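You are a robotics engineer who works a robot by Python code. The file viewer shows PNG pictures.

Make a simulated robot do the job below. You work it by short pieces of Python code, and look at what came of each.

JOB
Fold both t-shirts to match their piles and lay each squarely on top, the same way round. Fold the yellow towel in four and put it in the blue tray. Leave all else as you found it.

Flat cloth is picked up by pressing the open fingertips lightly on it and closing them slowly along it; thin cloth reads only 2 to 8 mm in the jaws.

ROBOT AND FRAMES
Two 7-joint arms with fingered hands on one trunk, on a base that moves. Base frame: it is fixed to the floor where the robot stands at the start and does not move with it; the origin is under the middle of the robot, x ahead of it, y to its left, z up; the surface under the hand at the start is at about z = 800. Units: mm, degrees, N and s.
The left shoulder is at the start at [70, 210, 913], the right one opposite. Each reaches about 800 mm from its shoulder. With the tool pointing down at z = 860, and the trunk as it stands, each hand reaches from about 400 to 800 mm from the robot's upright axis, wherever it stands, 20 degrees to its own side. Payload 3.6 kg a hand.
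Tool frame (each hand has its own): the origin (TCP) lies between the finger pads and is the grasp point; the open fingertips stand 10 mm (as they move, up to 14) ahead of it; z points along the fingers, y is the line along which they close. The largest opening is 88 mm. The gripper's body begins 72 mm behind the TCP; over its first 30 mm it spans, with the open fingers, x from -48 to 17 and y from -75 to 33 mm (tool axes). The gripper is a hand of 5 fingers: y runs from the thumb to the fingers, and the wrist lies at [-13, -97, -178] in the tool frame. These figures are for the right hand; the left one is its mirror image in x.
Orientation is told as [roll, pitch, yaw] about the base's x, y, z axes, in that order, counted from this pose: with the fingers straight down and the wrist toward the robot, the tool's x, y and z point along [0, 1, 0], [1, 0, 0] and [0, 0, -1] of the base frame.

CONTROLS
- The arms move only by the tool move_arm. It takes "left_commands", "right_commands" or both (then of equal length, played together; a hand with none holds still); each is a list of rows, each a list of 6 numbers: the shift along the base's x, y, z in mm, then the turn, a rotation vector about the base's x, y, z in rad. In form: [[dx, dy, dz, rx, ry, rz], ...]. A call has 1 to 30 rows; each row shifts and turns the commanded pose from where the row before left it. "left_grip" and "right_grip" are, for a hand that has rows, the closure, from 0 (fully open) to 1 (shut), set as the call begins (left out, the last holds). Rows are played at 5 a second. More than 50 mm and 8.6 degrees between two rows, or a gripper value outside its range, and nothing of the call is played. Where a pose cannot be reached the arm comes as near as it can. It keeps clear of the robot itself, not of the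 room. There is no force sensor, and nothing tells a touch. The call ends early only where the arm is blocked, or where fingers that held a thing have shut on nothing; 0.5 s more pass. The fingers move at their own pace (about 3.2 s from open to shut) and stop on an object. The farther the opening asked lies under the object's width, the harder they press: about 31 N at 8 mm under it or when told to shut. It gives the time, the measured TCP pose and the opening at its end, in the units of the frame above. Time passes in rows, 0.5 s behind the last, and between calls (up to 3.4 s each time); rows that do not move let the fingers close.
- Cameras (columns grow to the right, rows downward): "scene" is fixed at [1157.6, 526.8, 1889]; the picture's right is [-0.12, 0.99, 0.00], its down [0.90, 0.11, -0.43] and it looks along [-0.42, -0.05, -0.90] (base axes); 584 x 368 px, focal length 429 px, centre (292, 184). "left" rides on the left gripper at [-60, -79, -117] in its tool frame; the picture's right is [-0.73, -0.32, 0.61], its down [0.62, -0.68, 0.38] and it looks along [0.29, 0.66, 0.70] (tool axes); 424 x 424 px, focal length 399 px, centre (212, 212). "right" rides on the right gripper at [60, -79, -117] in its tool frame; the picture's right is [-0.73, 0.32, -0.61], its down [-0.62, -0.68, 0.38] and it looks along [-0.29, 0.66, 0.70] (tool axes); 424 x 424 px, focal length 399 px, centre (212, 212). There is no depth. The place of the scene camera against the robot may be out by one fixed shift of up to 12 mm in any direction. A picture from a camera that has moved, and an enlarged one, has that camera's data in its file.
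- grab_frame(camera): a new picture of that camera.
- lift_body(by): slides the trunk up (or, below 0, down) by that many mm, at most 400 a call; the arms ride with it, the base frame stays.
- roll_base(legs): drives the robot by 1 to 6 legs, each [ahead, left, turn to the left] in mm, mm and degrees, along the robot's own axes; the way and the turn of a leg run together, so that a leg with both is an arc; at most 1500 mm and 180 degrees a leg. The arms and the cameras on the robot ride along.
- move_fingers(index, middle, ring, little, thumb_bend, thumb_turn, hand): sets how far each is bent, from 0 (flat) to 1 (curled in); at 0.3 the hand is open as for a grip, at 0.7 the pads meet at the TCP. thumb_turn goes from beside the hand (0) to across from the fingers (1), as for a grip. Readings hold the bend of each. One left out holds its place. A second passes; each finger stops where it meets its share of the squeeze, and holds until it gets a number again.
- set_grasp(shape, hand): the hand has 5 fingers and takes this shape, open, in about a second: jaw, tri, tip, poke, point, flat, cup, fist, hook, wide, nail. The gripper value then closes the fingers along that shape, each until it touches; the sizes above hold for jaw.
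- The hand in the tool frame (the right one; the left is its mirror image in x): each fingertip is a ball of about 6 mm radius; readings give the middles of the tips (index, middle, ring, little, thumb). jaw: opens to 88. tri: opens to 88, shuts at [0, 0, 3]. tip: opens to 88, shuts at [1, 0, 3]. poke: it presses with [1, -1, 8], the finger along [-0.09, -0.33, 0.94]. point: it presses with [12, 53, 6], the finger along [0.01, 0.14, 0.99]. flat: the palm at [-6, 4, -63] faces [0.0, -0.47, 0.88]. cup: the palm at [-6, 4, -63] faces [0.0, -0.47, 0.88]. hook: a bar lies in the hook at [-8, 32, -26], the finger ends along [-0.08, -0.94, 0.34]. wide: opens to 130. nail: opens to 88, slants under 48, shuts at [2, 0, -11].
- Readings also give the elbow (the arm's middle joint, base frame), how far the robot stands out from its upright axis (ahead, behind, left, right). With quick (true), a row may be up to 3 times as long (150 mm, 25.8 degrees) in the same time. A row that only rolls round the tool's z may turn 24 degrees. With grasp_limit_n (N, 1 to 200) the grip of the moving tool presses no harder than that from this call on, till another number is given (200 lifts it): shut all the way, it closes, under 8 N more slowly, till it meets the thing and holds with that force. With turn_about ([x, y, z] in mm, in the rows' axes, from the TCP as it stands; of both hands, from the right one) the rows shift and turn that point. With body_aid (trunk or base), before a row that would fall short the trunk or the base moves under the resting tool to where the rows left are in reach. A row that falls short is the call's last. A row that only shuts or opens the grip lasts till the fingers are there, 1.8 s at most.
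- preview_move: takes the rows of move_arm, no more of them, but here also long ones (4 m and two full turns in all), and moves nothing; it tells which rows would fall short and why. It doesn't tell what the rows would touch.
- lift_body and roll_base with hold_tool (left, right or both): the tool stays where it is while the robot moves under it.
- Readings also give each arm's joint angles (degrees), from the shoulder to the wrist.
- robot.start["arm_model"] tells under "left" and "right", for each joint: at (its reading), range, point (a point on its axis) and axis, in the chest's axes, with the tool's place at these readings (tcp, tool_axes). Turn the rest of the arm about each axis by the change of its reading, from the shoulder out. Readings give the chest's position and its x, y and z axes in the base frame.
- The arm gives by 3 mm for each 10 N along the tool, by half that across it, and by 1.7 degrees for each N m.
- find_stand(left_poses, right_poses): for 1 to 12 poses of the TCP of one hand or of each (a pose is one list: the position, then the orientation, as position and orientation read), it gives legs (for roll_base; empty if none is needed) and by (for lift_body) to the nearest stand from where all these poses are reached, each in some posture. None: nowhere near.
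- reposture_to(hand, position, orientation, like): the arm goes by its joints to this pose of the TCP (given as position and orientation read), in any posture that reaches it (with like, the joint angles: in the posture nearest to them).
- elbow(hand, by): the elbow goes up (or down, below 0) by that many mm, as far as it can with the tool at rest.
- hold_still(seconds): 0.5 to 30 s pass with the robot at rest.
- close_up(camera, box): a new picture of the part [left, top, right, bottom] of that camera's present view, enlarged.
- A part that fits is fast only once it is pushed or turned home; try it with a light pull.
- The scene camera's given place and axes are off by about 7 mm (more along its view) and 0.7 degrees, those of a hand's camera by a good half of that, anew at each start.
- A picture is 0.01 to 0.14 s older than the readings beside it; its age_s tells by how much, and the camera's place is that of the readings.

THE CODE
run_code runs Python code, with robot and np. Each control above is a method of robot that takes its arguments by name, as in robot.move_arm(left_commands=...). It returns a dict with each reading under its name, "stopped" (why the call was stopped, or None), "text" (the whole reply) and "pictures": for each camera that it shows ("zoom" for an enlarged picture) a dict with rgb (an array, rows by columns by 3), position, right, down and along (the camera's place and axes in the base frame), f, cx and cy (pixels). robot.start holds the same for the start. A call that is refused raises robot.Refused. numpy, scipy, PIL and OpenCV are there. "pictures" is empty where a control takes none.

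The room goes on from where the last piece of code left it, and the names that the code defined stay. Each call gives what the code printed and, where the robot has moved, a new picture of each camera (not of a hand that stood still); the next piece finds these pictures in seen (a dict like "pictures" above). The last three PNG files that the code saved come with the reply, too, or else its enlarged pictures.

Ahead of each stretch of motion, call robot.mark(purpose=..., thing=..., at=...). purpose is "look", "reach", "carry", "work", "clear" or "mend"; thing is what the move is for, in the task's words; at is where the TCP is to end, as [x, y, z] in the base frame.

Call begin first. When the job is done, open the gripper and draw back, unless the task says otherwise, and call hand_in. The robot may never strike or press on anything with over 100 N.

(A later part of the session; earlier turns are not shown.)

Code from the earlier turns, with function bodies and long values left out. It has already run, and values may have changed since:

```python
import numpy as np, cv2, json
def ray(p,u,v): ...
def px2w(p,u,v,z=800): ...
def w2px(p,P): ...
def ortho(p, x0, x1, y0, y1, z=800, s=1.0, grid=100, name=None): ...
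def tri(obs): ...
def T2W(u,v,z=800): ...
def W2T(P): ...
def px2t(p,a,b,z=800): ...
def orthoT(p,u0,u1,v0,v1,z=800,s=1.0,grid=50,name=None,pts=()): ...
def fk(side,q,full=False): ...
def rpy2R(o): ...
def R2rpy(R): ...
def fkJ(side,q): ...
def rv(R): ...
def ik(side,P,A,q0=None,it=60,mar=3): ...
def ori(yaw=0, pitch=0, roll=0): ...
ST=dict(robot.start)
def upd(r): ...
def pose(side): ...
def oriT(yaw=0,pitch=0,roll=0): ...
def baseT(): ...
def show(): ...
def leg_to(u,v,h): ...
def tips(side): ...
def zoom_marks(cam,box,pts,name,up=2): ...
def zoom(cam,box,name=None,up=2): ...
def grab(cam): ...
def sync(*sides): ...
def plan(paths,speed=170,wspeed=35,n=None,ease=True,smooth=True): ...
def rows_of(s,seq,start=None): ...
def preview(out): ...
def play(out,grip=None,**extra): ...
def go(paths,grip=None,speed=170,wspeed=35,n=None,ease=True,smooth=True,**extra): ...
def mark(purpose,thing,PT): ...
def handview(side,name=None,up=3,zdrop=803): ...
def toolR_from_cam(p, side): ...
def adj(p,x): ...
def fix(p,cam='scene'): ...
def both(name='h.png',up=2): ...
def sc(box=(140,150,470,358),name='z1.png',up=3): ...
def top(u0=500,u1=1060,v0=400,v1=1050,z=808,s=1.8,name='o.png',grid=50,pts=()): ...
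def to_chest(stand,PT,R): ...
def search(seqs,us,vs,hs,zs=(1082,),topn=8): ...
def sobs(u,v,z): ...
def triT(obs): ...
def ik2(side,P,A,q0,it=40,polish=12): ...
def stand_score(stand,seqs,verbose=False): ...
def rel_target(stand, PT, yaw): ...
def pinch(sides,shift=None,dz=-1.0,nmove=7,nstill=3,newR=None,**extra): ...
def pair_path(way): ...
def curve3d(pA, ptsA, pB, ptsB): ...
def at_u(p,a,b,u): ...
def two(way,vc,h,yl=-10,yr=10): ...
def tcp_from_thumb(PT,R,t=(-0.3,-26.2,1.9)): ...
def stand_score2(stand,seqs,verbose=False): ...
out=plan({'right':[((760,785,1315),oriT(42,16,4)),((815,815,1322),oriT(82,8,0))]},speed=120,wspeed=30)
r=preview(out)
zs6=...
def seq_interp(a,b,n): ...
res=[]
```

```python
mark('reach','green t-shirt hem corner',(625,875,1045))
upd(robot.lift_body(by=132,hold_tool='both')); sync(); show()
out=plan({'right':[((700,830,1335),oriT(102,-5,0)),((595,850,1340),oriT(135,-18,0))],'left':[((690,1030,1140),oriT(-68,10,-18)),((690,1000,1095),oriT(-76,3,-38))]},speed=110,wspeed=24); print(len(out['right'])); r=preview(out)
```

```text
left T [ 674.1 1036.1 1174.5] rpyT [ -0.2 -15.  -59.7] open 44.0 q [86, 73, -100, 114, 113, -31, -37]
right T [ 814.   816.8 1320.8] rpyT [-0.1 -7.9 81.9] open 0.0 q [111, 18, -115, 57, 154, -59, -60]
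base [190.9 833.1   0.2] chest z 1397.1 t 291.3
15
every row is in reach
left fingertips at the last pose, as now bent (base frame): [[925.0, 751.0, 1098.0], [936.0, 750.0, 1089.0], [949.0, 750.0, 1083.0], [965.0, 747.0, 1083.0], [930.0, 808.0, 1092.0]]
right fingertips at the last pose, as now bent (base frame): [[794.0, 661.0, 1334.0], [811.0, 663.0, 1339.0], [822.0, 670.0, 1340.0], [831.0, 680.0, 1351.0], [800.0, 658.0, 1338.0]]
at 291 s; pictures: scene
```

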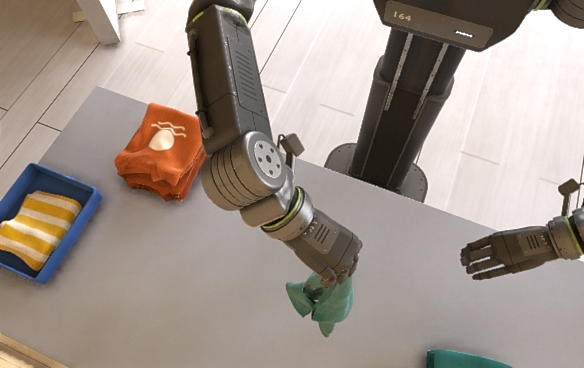

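```python
play(out); show()
both('h.png')
zs6=zoom('scene',[300,150,450,290],'z0.png',3)
```

```text
err {'right': array([ 1.1, -0.6,  1.3]), 'left': array([-0.1, -0.3,  1.1])} open [0.0, 44.0]
left T [ 689.9  999.7 1096.1] rpyT [-37.8  -3.1 -75.9] open 44.0 q [74, 37, -96, 59, 142, -79, -57]
right T [ 596.1  849.4 1341.3] rpyT [  0.2  17.6 135.2] open 0.0 q [123, 17, -104, 96, 138, -76, -65]
base [190.9 833.1   0.2] chest z 1398.5 t 295.6
at 296 s; pictures: scene, right, left, h.png, z0.png
```

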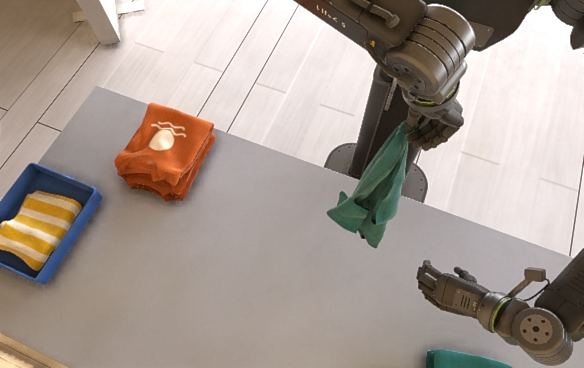

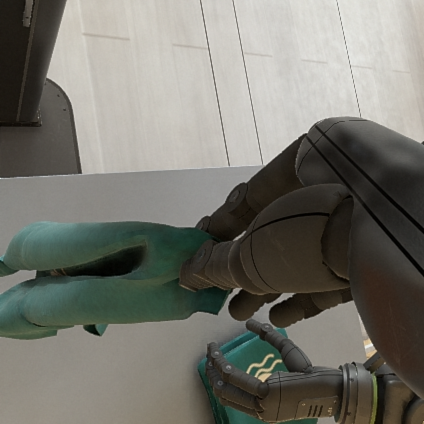

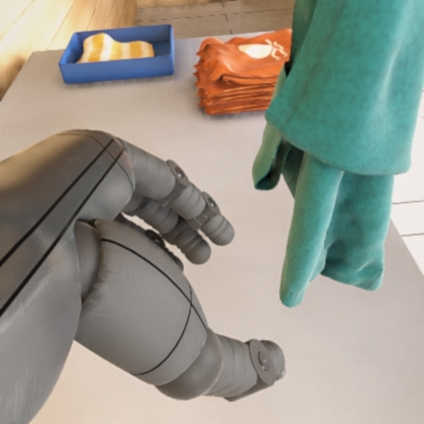

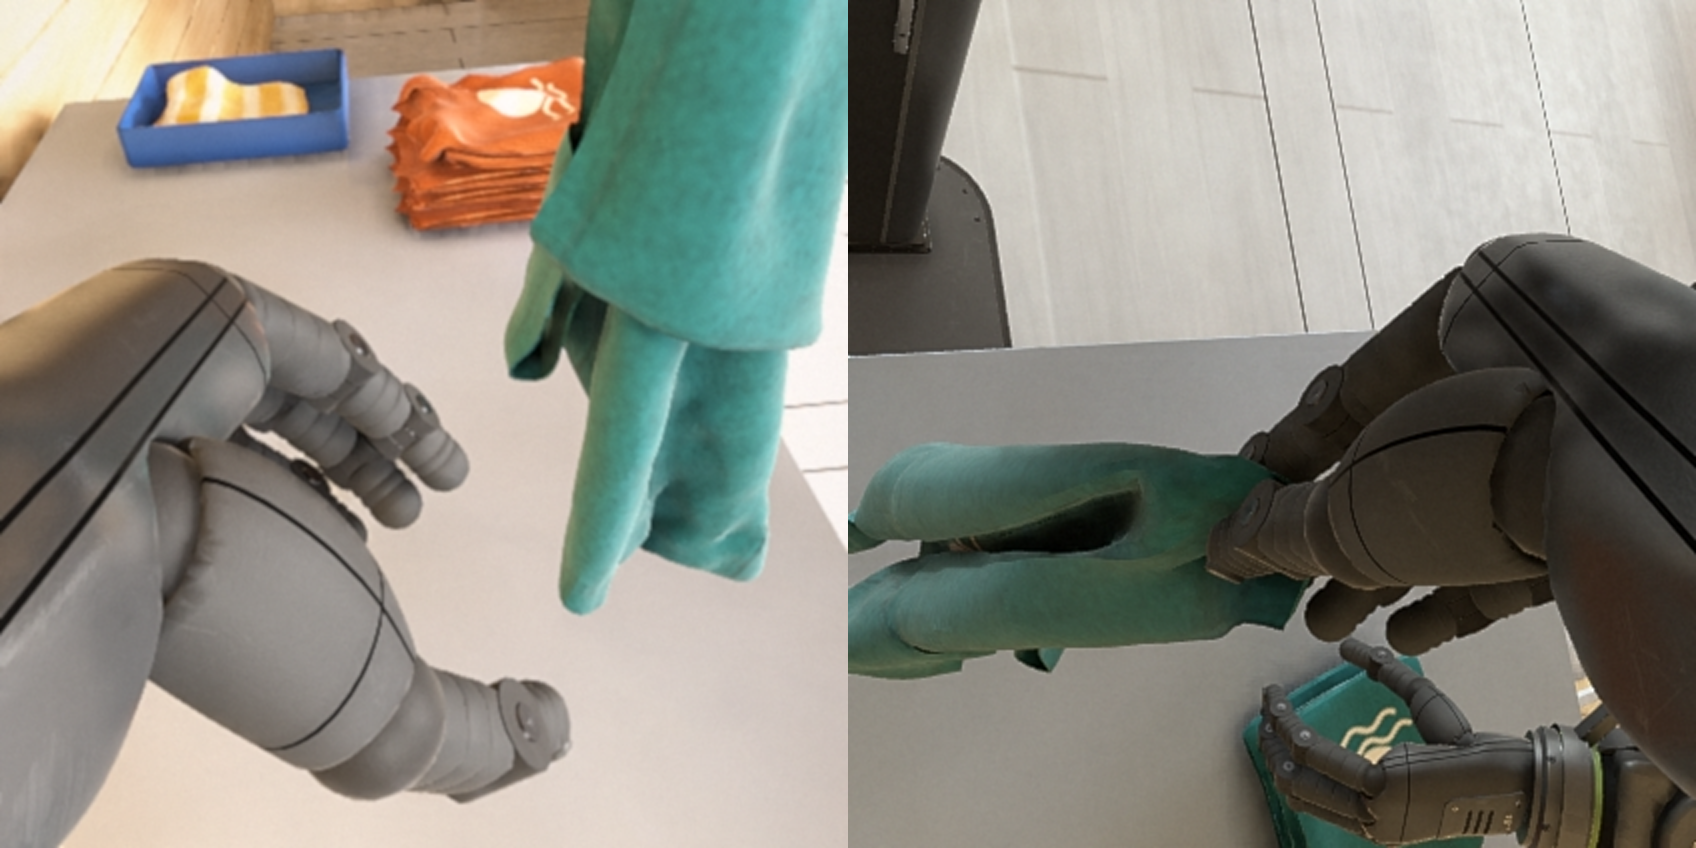

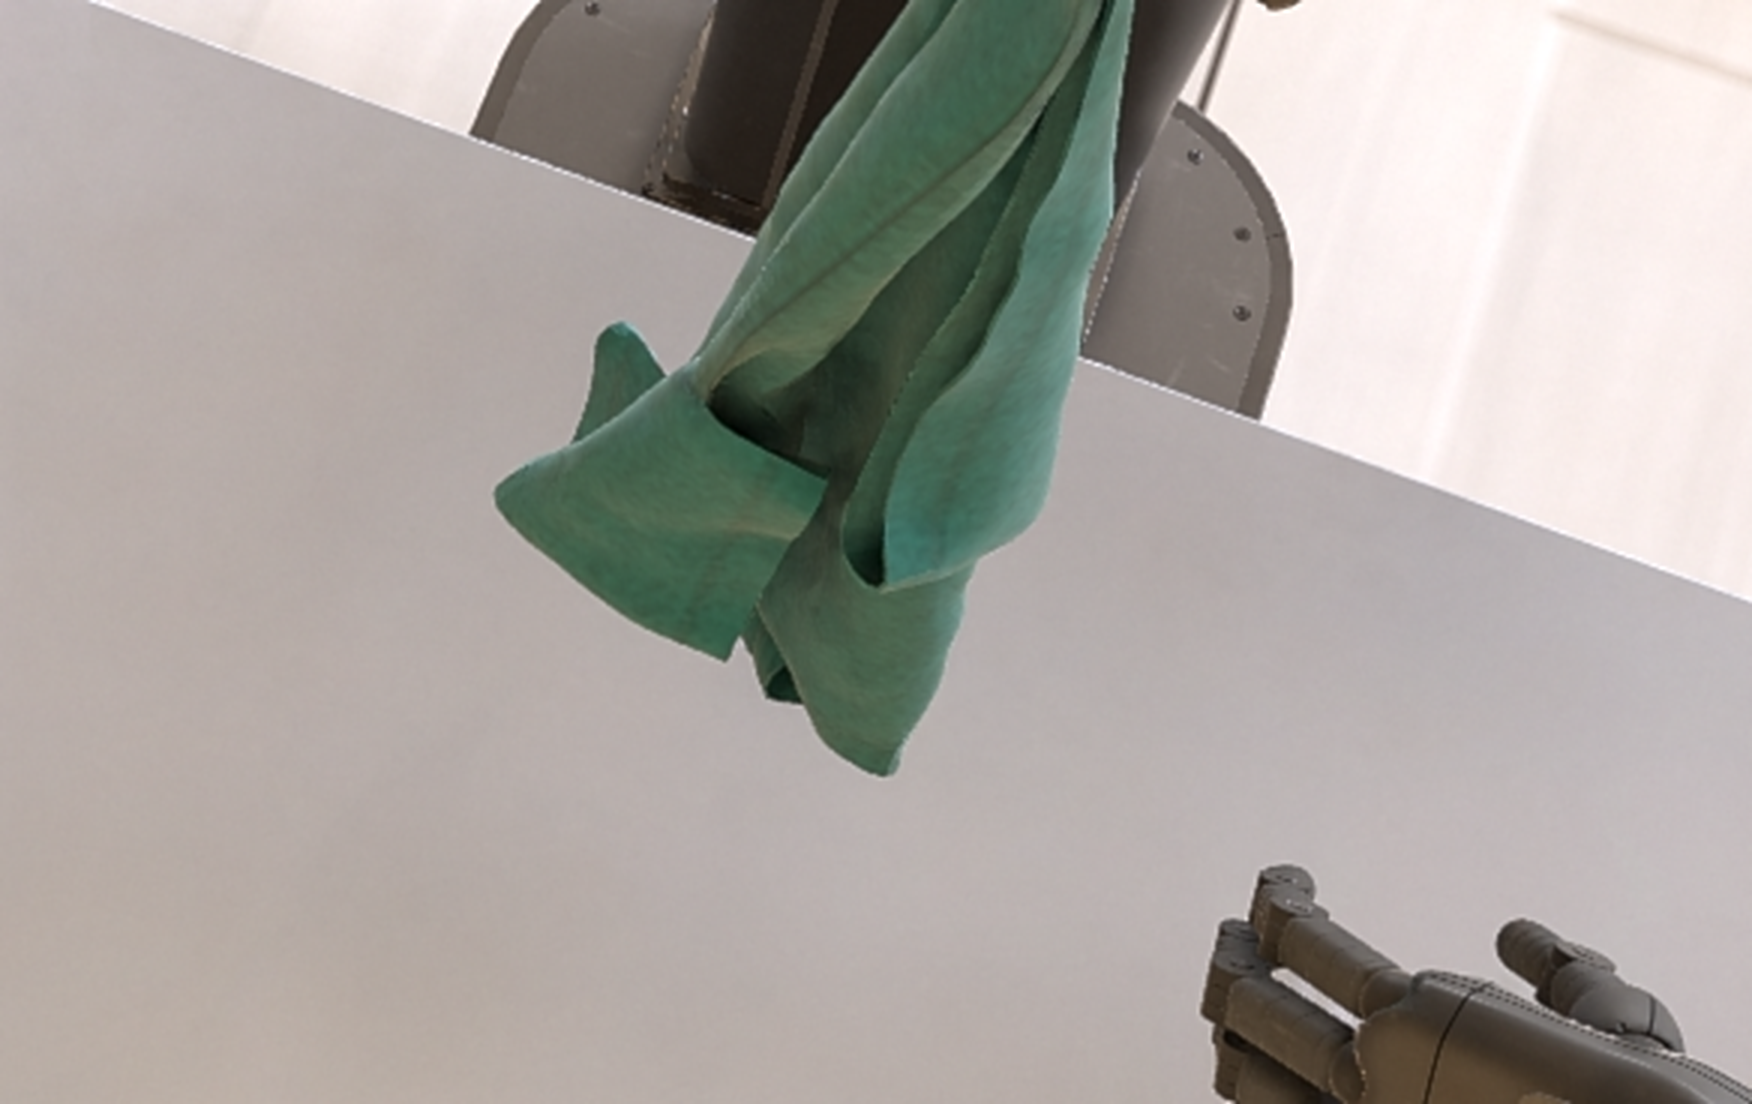

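```python
zs7=zoom('scene',[345,185,405,250],'z0.png',2)
zL7=zoom('left',[240,30,400,190],'z1.png',2)
zR7=zoom('right',[0,190,260,400],'z2.png',2)
pL=grab('left'); pR=grab('right')
print(triT([(zs6,882/3,588/3),(pL,533/2,240/2),(pR,202/2,672/2)]))
```

```text
(array([ 650.6,  860.7, 1085.2]), array([3.1, 0.7, 2.8]))
at 296 s; pictures: z0.png, z1.png, z2.png
```

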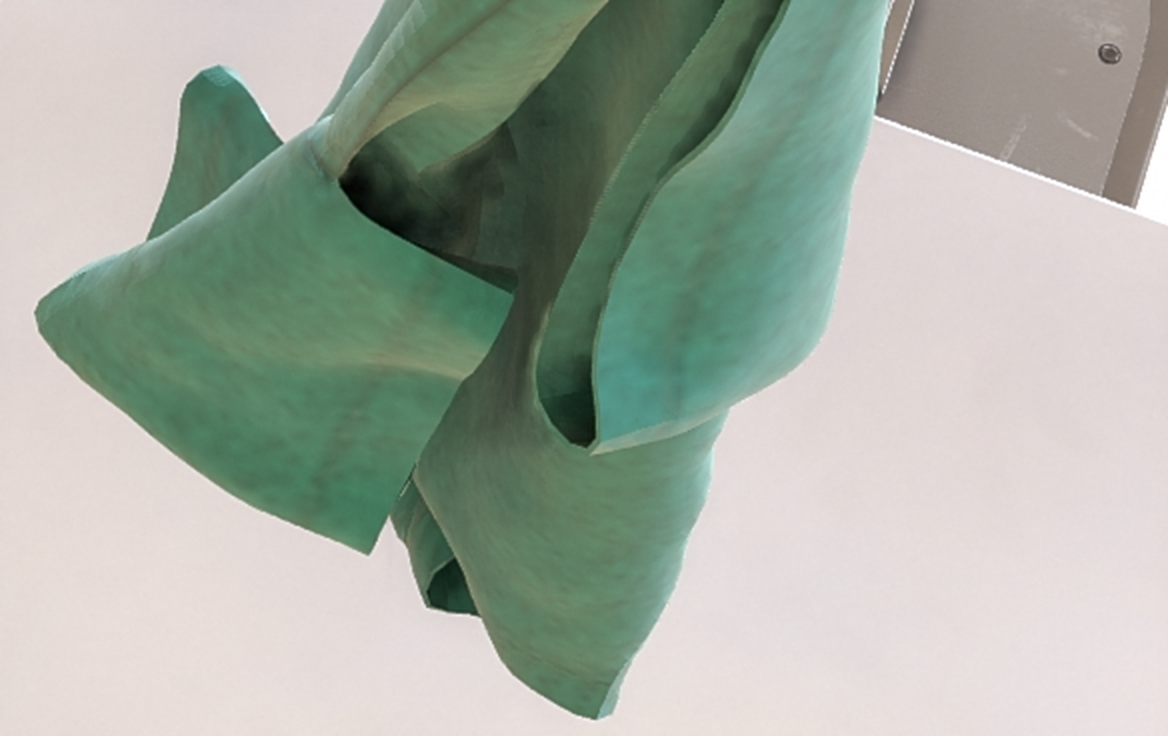

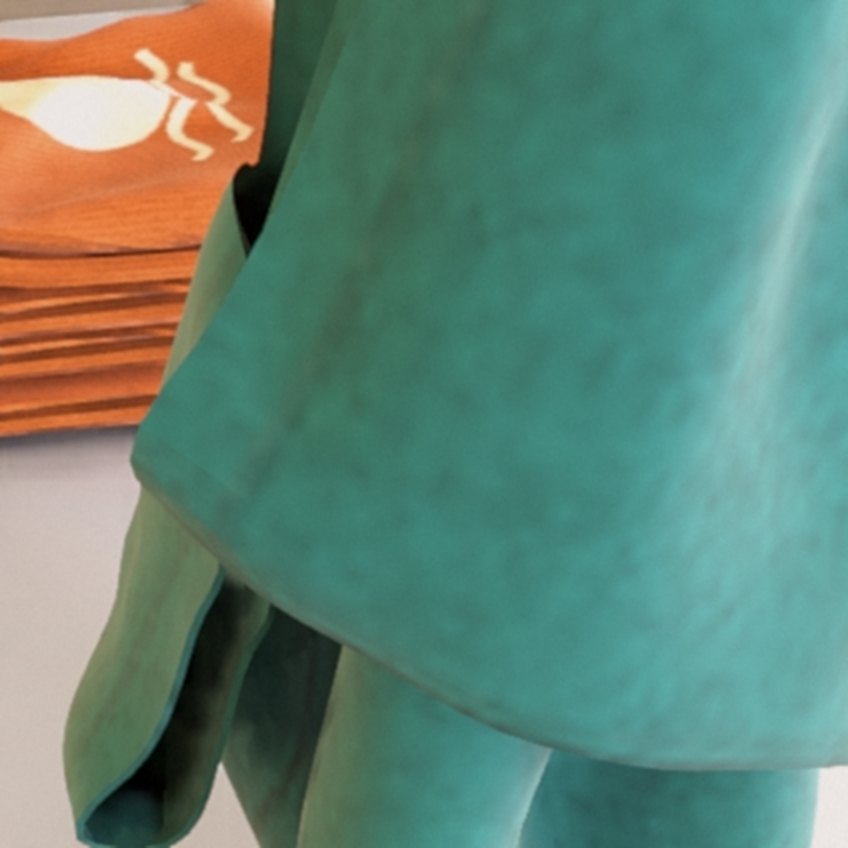

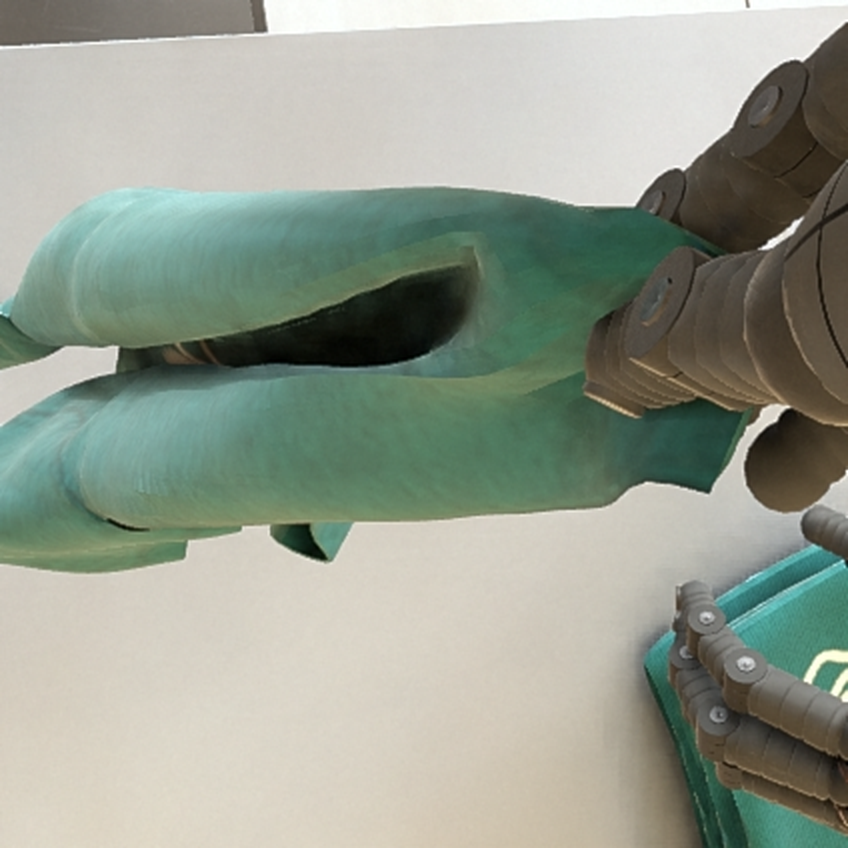

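```python
print(triT([(zs7,592/2,455/2),(zL7,131/2,465/2)]),triT([(zs7,592/2,455/2),(zR7,330/2,561/2)]),triT([(zL7,131/2,465/2),(zR7,330/2,561/2)]))
print(px2t(zs7,592/2,455/2,1085),px2t(zs6,882/3,588/3,1085))
print('seam');curve3d(zL7,[(x/2,y/2) for x,y in [(170,520),(230,575),(340,645),(450,705),(560,750)]],zs7,[(x/2,y/2) for x,y in [(592,455),(680,432),(730,407),(795,370),(825,335)]])
print('hem');curve3d(zL7,[(x/2,y/2) for x,y in [(140,430),(190,355),(245,270),(280,190),(320,70)]],zs7,[(x/2,y/2) for x,y in [(598,440),(594,360),(610,275),(660,185),(720,125),(785,0)]])
print('hem inner');curve3d(zR7,[(x/2,y/2) for x,y in [(305,555),(280,542),(272,528)]],zs7,[(x/2,y/2) for x,y in [(592,450),(565,440),(540,400),(535,365),(550,300)]])
print('sleeve',triT([(zs7,370/2,553/2),(zL7,82/2,835/2)]),triT([(zs7,513/2,293/2),(zL7,245/2,165/2)]))
```

```text
(array([ 651.7,  858. , 1084.9]), array([1.1, 1.1])) (array([ 651.4,  861. , 1083.8]), array([3., 3.])) (array([ 650.8,  862.9, 1088. ]), array([0.8, 0.8]))
[ 653.  858. 1085.] [ 651.6  857.7 1085. ]
seam
(85.0, 260.0) [ 646.7  864.1 1080.6] [0. 0.]
(115.0, 287.5) [ 640.1  870.3 1075.9] [0. 0.]
(170.0, 322.5) [ 628.   879.5 1070.4] [0. 0.]
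(225.0, 352.5) [ 616.1  887.7 1066. ] [0. 0.]
(280.0, 375.0) [ 603.6  891.5 1060.1] [0.9 0.9]
hem
(70.0, 215.0) [ 649.6  857.1 1089.6] [0. 0.]
(95.0, 177.5) [ 642.9  853.  1097. ] [0. 0.]
(122.5, 135.0) [ 636.3  850.8 1106.3] [0.1 0.1]
(140.0, 95.0) [ 632.5  849.4 1115.3] [0.1 0.1]
(160.0, 35.0) [ 629.4  850.3 1129.4] [0.1 0.1]
hem inner
(152.5, 277.5) [ 648.5  858.4 1076.4] [0.2 0.2]
(140.0, 271.0) [ 644.4  854.  1066.2] [0. 0.]
(136.0, 264.0) [ 640.9  853.8 1058. ] [0. 0.]
sleeve (array([651.7, 829.1, 999.8]), array([1.5, 1.5])) (array([ 636.8,  835.5, 1111.2]), array([3.7, 3.7]))
at 296 s; pictures: none, as the robot has not moved
```

```python
cB=np.array([651.5,859,1085]); sd=np.array([-0.67,0.61,-0.41]); hd=np.array([-0.57,-0.26,0.78]); nn=np.cross(sd,hd); nn/=np.linalg.norm(nn)
tB=cB+17*sd+16*hd+2*nn; print(tB,nn)
b=baseT()
for yaw,pt,ro in [(-85,-10,-35),(-95,-15,-35),(-95,-20,-30),(-105,-20,-30),(-100,-25,-38),(-110,-25,-35)]:
    R=oriT(yaw,pt,ro); y=W2T(R[:,1]); z=W2T(R[:,2])
    sq=seq_interp((690,1000,1096,-76,3,-38),tuple(tB-50*z)+(yaw,pt,ro),3)+[(tuple(tB),R)]
    print(yaw,pt,ro,'y-n',round(np.degrees(np.arccos(-y@nn))),'z-seam',round(np.degrees(np.arccos(z@sd))),'z',z.round(2),'cam',W2T(T2W(*tB)+R@np.array([-60,-79,-117])).round(),'wrist',W2T(T2W(*tB)+R@np.array([13,-97,-178])).round(), round(stand_score2((b[0],b[1],b[2],1398),{'left':sq[1:]})))
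```

```text
[ 631.73563878  866.73742851 1091.56403271] [0.37281939 0.76371426 0.52701636]
-85 -10 -35 y-n 36 z-seam 39 z [-0.58  0.09 -0.81] cam [ 645.  923. 1234.] wrist [ 738.  948. 1245.] 9
-95 -15 -35 y-n 25 z-seam 31 z [-0.55  0.26 -0.79] cam [ 653.  908. 1238.] wrist [ 749.  915. 1250.] 4
-95 -20 -30 y-n 22 z-seam 31 z [-0.47  0.34 -0.81] cam [ 641.  895. 1242.] wrist [ 735.  898. 1263.] 8
-105 -20 -30 y-n 15 z-seam 31 z [-0.41  0.42 -0.81] cam [ 646.  893. 1242.] wrist [ 739.  880. 1263.] 4
-100 -25 -38 y-n 16 z-seam 22 z [-0.55  0.43 -0.71] cam [ 659.  879. 1242.] wrist [ 755.  877. 1252.] -104
-110 -25 -35 y-n 9 z-seam 25 z [-0.42  0.52 -0.74] cam [ 654.  876. 1243.] wrist [ 748.  856. 1258.] -104
at 296 s; pictures: none, as the robot has not moved
```

```python
RgL=oriT(-90,-14,-33)
out=plan({'left':[((686,915,1108),oriT(-85,-8,-35)),((672,862,1112),RgL)]},speed=110,wspeed=24); print(len(out['left'])); r=preview(out)
if 'every row is in reach' in r['text']:
    play(out,grip={'left':0.6}); show(); print(W2T(tips('left')).round(1))
    p,im=handview('left','h.png',2,zdrop=0)
    print(w2px(p,np.array([T2W(*cB),T2W(*tB)]))*2)
    zs8=zoom('scene',[345,185,425,265],'z0.png',2)
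    zR8=zoom('right',[40,280,180,420],'z2.png',2)
```

```text
8
every row is in reach
left fingertips at the last pose, as now bent (base frame): [[864.0, 626.0, 1106.0], [876.0, 625.0, 1099.0], [889.0, 622.0, 1094.0], [904.0, 616.0, 1094.0], [883.0, 679.0, 1117.0]]
err {'left': array([ 0.2, -0.9,  0.4])} open [33.6]
left T [ 672.2  861.1 1112.4] rpyT [-32.8  14.2 -89.8] open 33.6 q [84, 16, -105, 62, 131, -76, -40]
right T [ 596.3  848.9 1340.9] rpyT [  0.1  17.6 135.2] open 0.0 q [123, 17, -104, 96, 138, -76, -65]
base [190.9 833.1   0.2] chest z 1399.2 t 298.0
[[ 666.5  839.3 1105.7]
 [ 677.9  841.  1098.7]
 [ 691.3  840.3 1093.6]
 [ 707.6  839.4 1095.2]
 [ 671.5  885.5 1116.4]]
[[540.29296987 576.93193557]
 [640.26712606 569.25557028]]
at 298 s; pictures: scene, left, h.png, z0.png, z2.png
```

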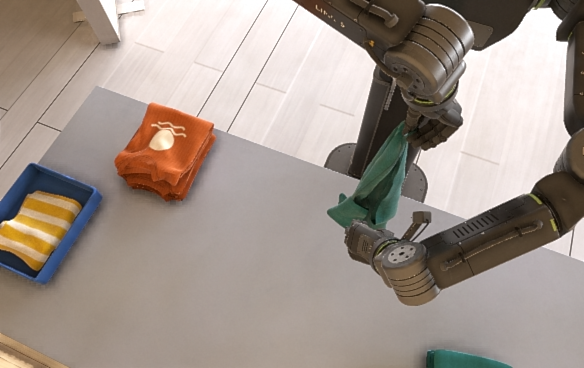

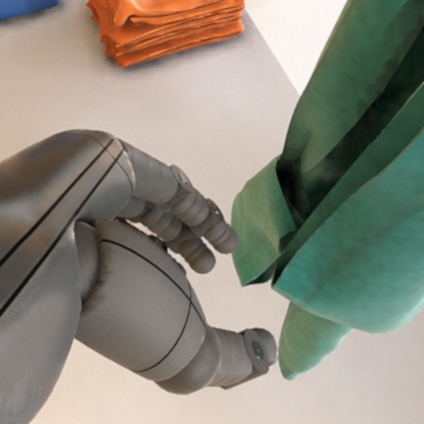

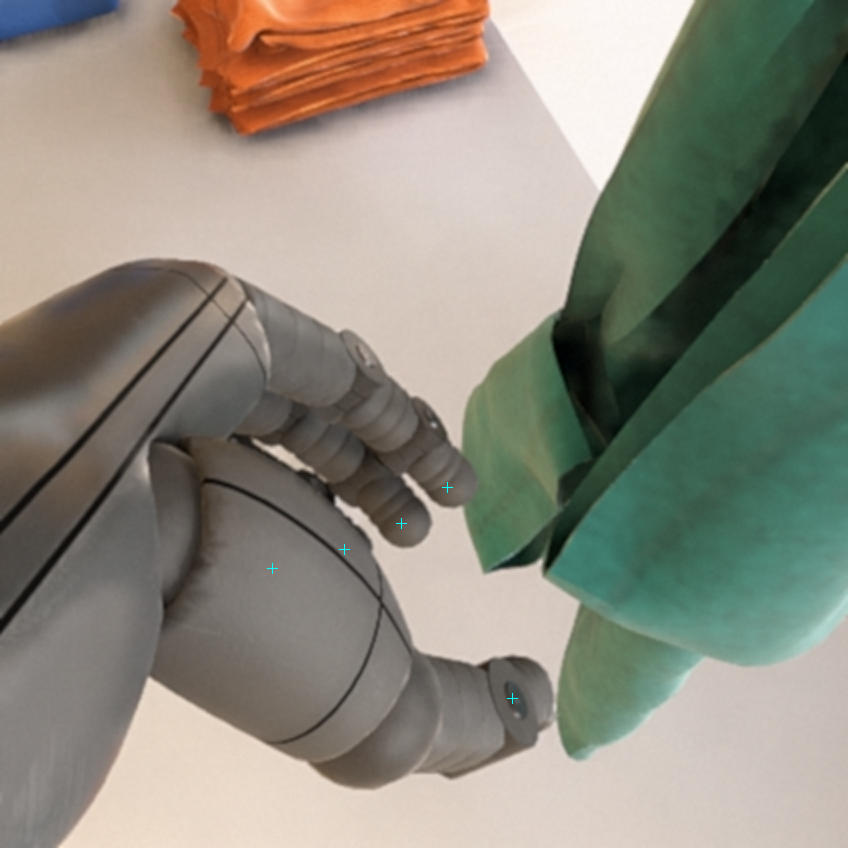

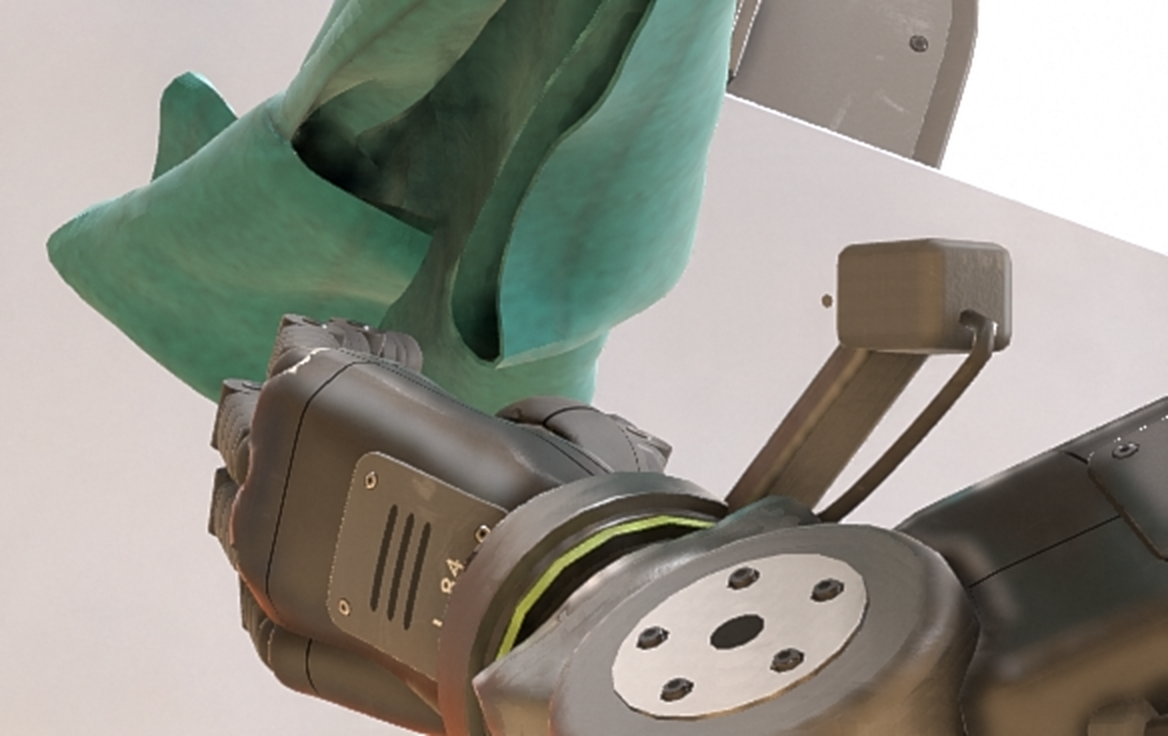

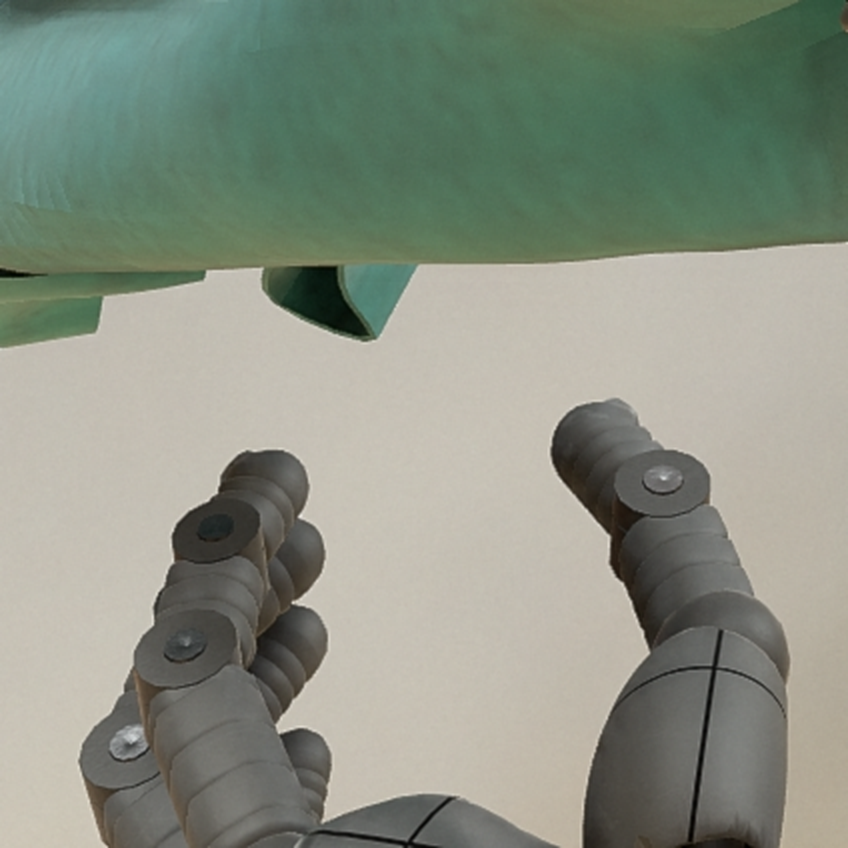

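```python
print('corner',triT([(zs8,498/2,367/2),(p,545/2,575/2),(zR8,372/2,341/2)]))
print('sleeve underarm',triT([(zs8,432/2,235/2),(p,592/2,462/2)]),triT([(zs8,432/2,235/2),(zR8,205/2,277/2)]))
iS=[(x/2,y/2) for x,y in [(495,360),(475,350),(455,325),(450,295),(462,255),(490,190),(520,120),(560,50)]]
curve3d(p,[(x/2,y/2) for x,y in [(546,555),(553,520),(575,490),(600,455),(640,405),(700,335)]],zs8,iS)
print('R'); curve3d(zR8,[(x/2,y/2) for x,y in [(330,330),(290,312),(268,298),(262,280)]],zs8,iS)
zL8=zoom('left',[220,190,340,310],'z1.png',2)
```

```text
corner (array([ 651.3,  859.9, 1086.5]), array([2.8, 0.8, 3. ]))
sleeve underarm (array([ 626.7,  835.3, 1080.6]), array([0.2, 0.2])) (array([ 633.8,  836.4, 1097.6]), array([1.6, 1.6]))
(273.0, 277.5) [ 645.7  851.6 1074.4] [0. 0.]
(276.5, 260.0) [ 641.3  845.1 1078.2] [0. 0.]
(287.5, 245.0) [ 635.6  842.8 1086.6] [0.1 0.1]
(300.0, 227.5) [ 631.5  842.4 1102. ] [0. 0.]
(320.0, 202.5) [ 626.1  842.6 1121.1] [0.1 0.1]
(350.0, 167.5) [ 619.4  843.1 1143. ] [0. 0.]
R
(165.0, 165.0) [ 635.6  841.8 1161.7] [0. 0.]
(145.0, 156.0) [ 635.8  841.9 1136.7] [0. 0.]
(134.0, 149.0) [ 642.8  851.7 1067.7] [0. 0.]
(131.0, 140.0) [ 640.5  852.3 1061.8] [0. 0.]
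at 298 s; pictures: z1.png
```

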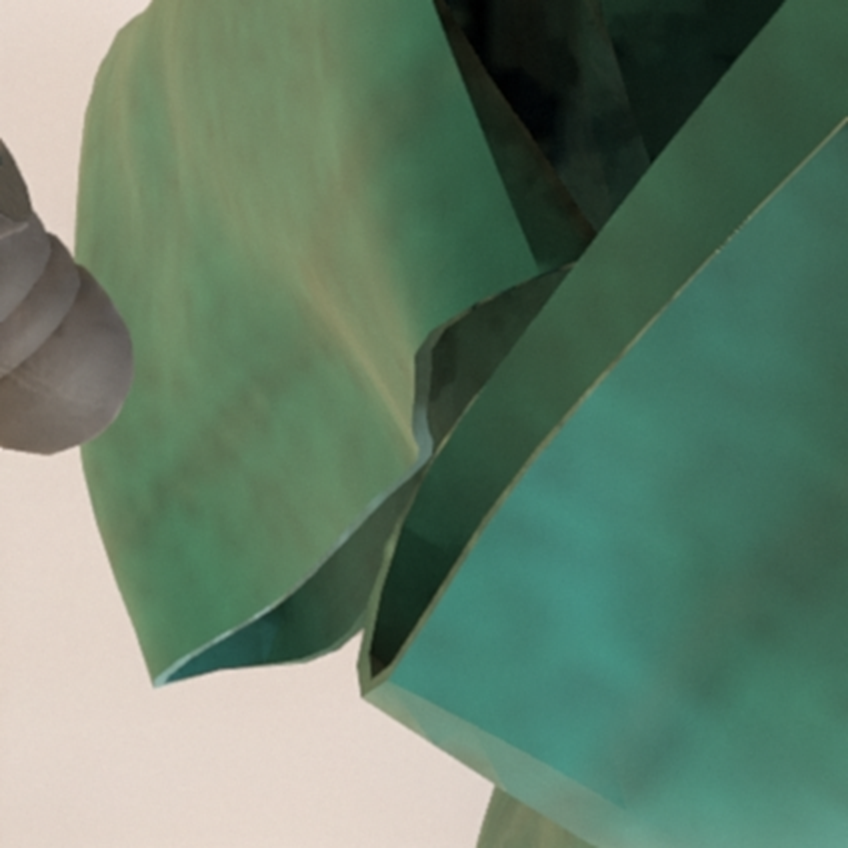

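```python
r=go({'left':[((648,856.5,1099),RgL),((632,867,1094),RgL)]},speed=45)
print(W2T(tips('left')).round(1))
p,im=handview('left','h.png',2,zdrop=0)
zs8=zoom('scene',[345,185,425,265],'z0.png',2)
zL8=zoom('left',[150,190,340,380],'z2.png',2)
```

```text
err {'left': array([-0.3, -1.2,  0.8])} open [33.6]
[[ 626.   844.  1088.2]
 [ 637.4  845.8 1081.2]
 [ 650.8  845.  1076.1]
 [ 667.1  844.2 1077.7]
 [ 630.9  890.3 1098.8]]
at 300 s; pictures: scene, left, h.png, z0.png, z2.png
```

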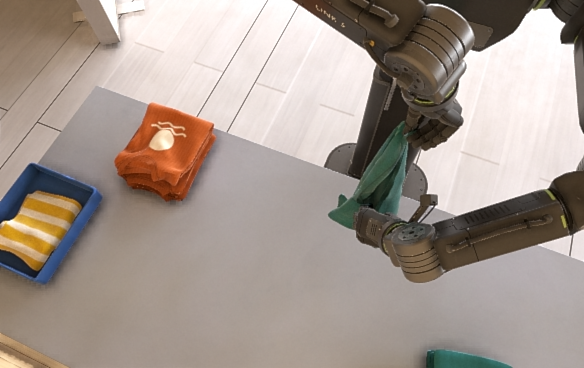

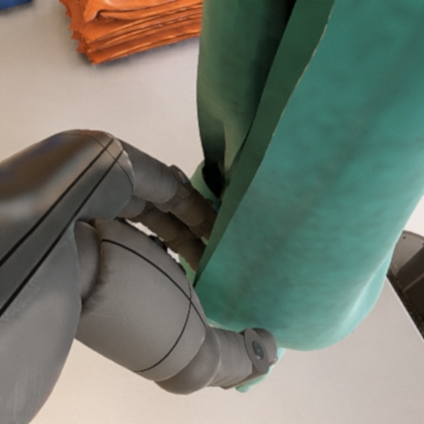

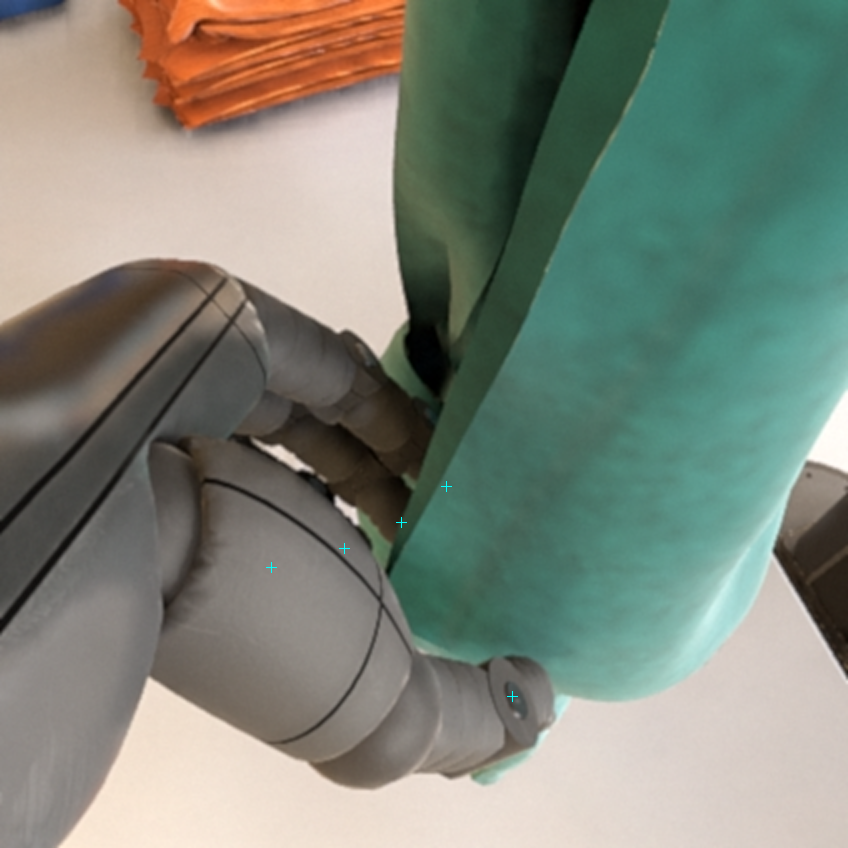

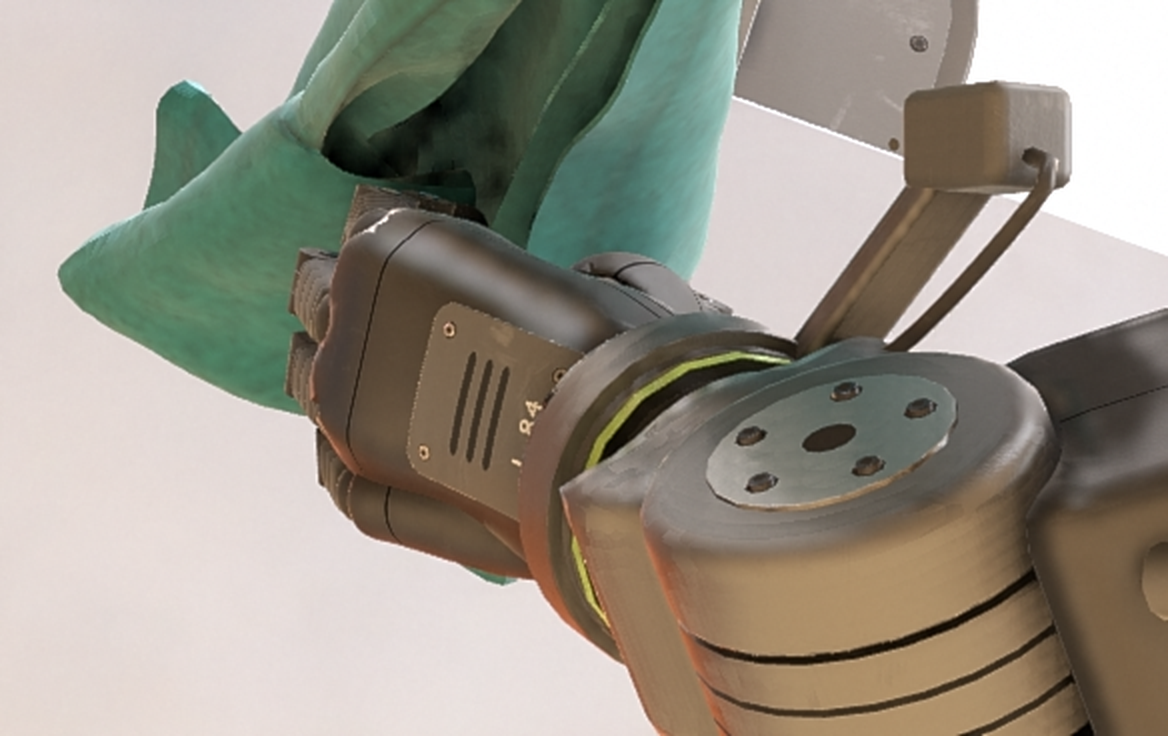

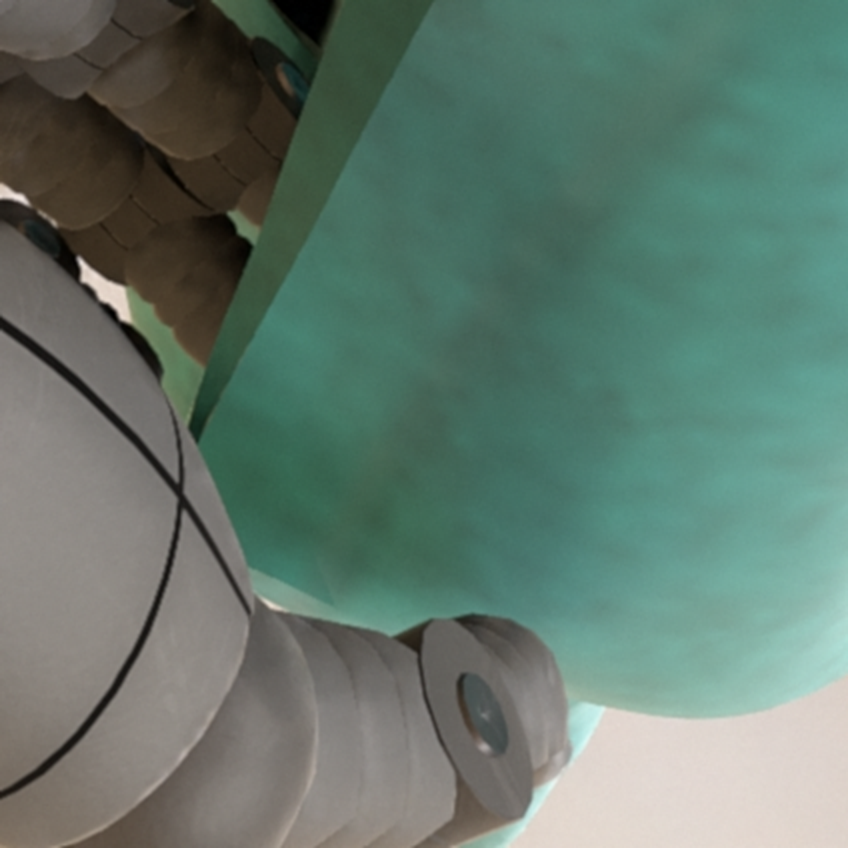

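```python
pinch(['left'],{'left':3},dz=0,nmove=6,nstill=3,grasp_limit_n=28)
mark('work','green t-shirt',(680,960,1300))
out=plan({'left':[((690,905,1135),oriT(-82,-5,-30)),((700,965,1215),oriT(-62,5,-22))],'right':[((600,835,1341),oriT(124,-15,0)),((625,790,1340),oriT(95,-5,0))]},speed=130,wspeed=30); print(len(out['left'])); r=preview(out)
if 'every row is in reach' in r['text']:
    play(out); show()
    both('h.png')
    zs8=zoom('scene',[280,120,520,330],'z0.png',3)
```

```text
err {'left': array([ 0.1, -1.3,  0.8])} open [0.0]
10
every row is in reach
left fingertips at the last pose, as now bent (base frame): [[927.0, 738.0, 1214.0], [938.0, 744.0, 1208.0], [952.0, 748.0, 1207.0], [968.0, 750.0, 1211.0], [929.0, 747.0, 1212.0]]
right fingertips at the last pose, as now bent (base frame): [[810.0, 602.0, 1335.0], [824.0, 591.0, 1338.0], [837.0, 589.0, 1340.0], [850.0, 588.0, 1351.0], [812.0, 594.0, 1338.0]]
err {'left': array([-0.3, -1. ,  0.7]), 'right': array([ 0.9, -1.2,  0.9])} open [0.0, 0.0]
left T [ 699.7  964.  1215.7] rpyT [-22.   -4.9 -61.9] open 0.0 q [93, 51, -100, 93, 132, -53, -30]
right T [ 625.9  788.8 1340.9] rpyT [ 0.3  4.7 95.1] open 0.0 q [126, 36, -111, 105, 138, -58, -40]
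base [190.9 833.1   0.2] chest z 1397.8 t 307.4
at 309 s; pictures: scene, right, left, h.png, z0.png
```

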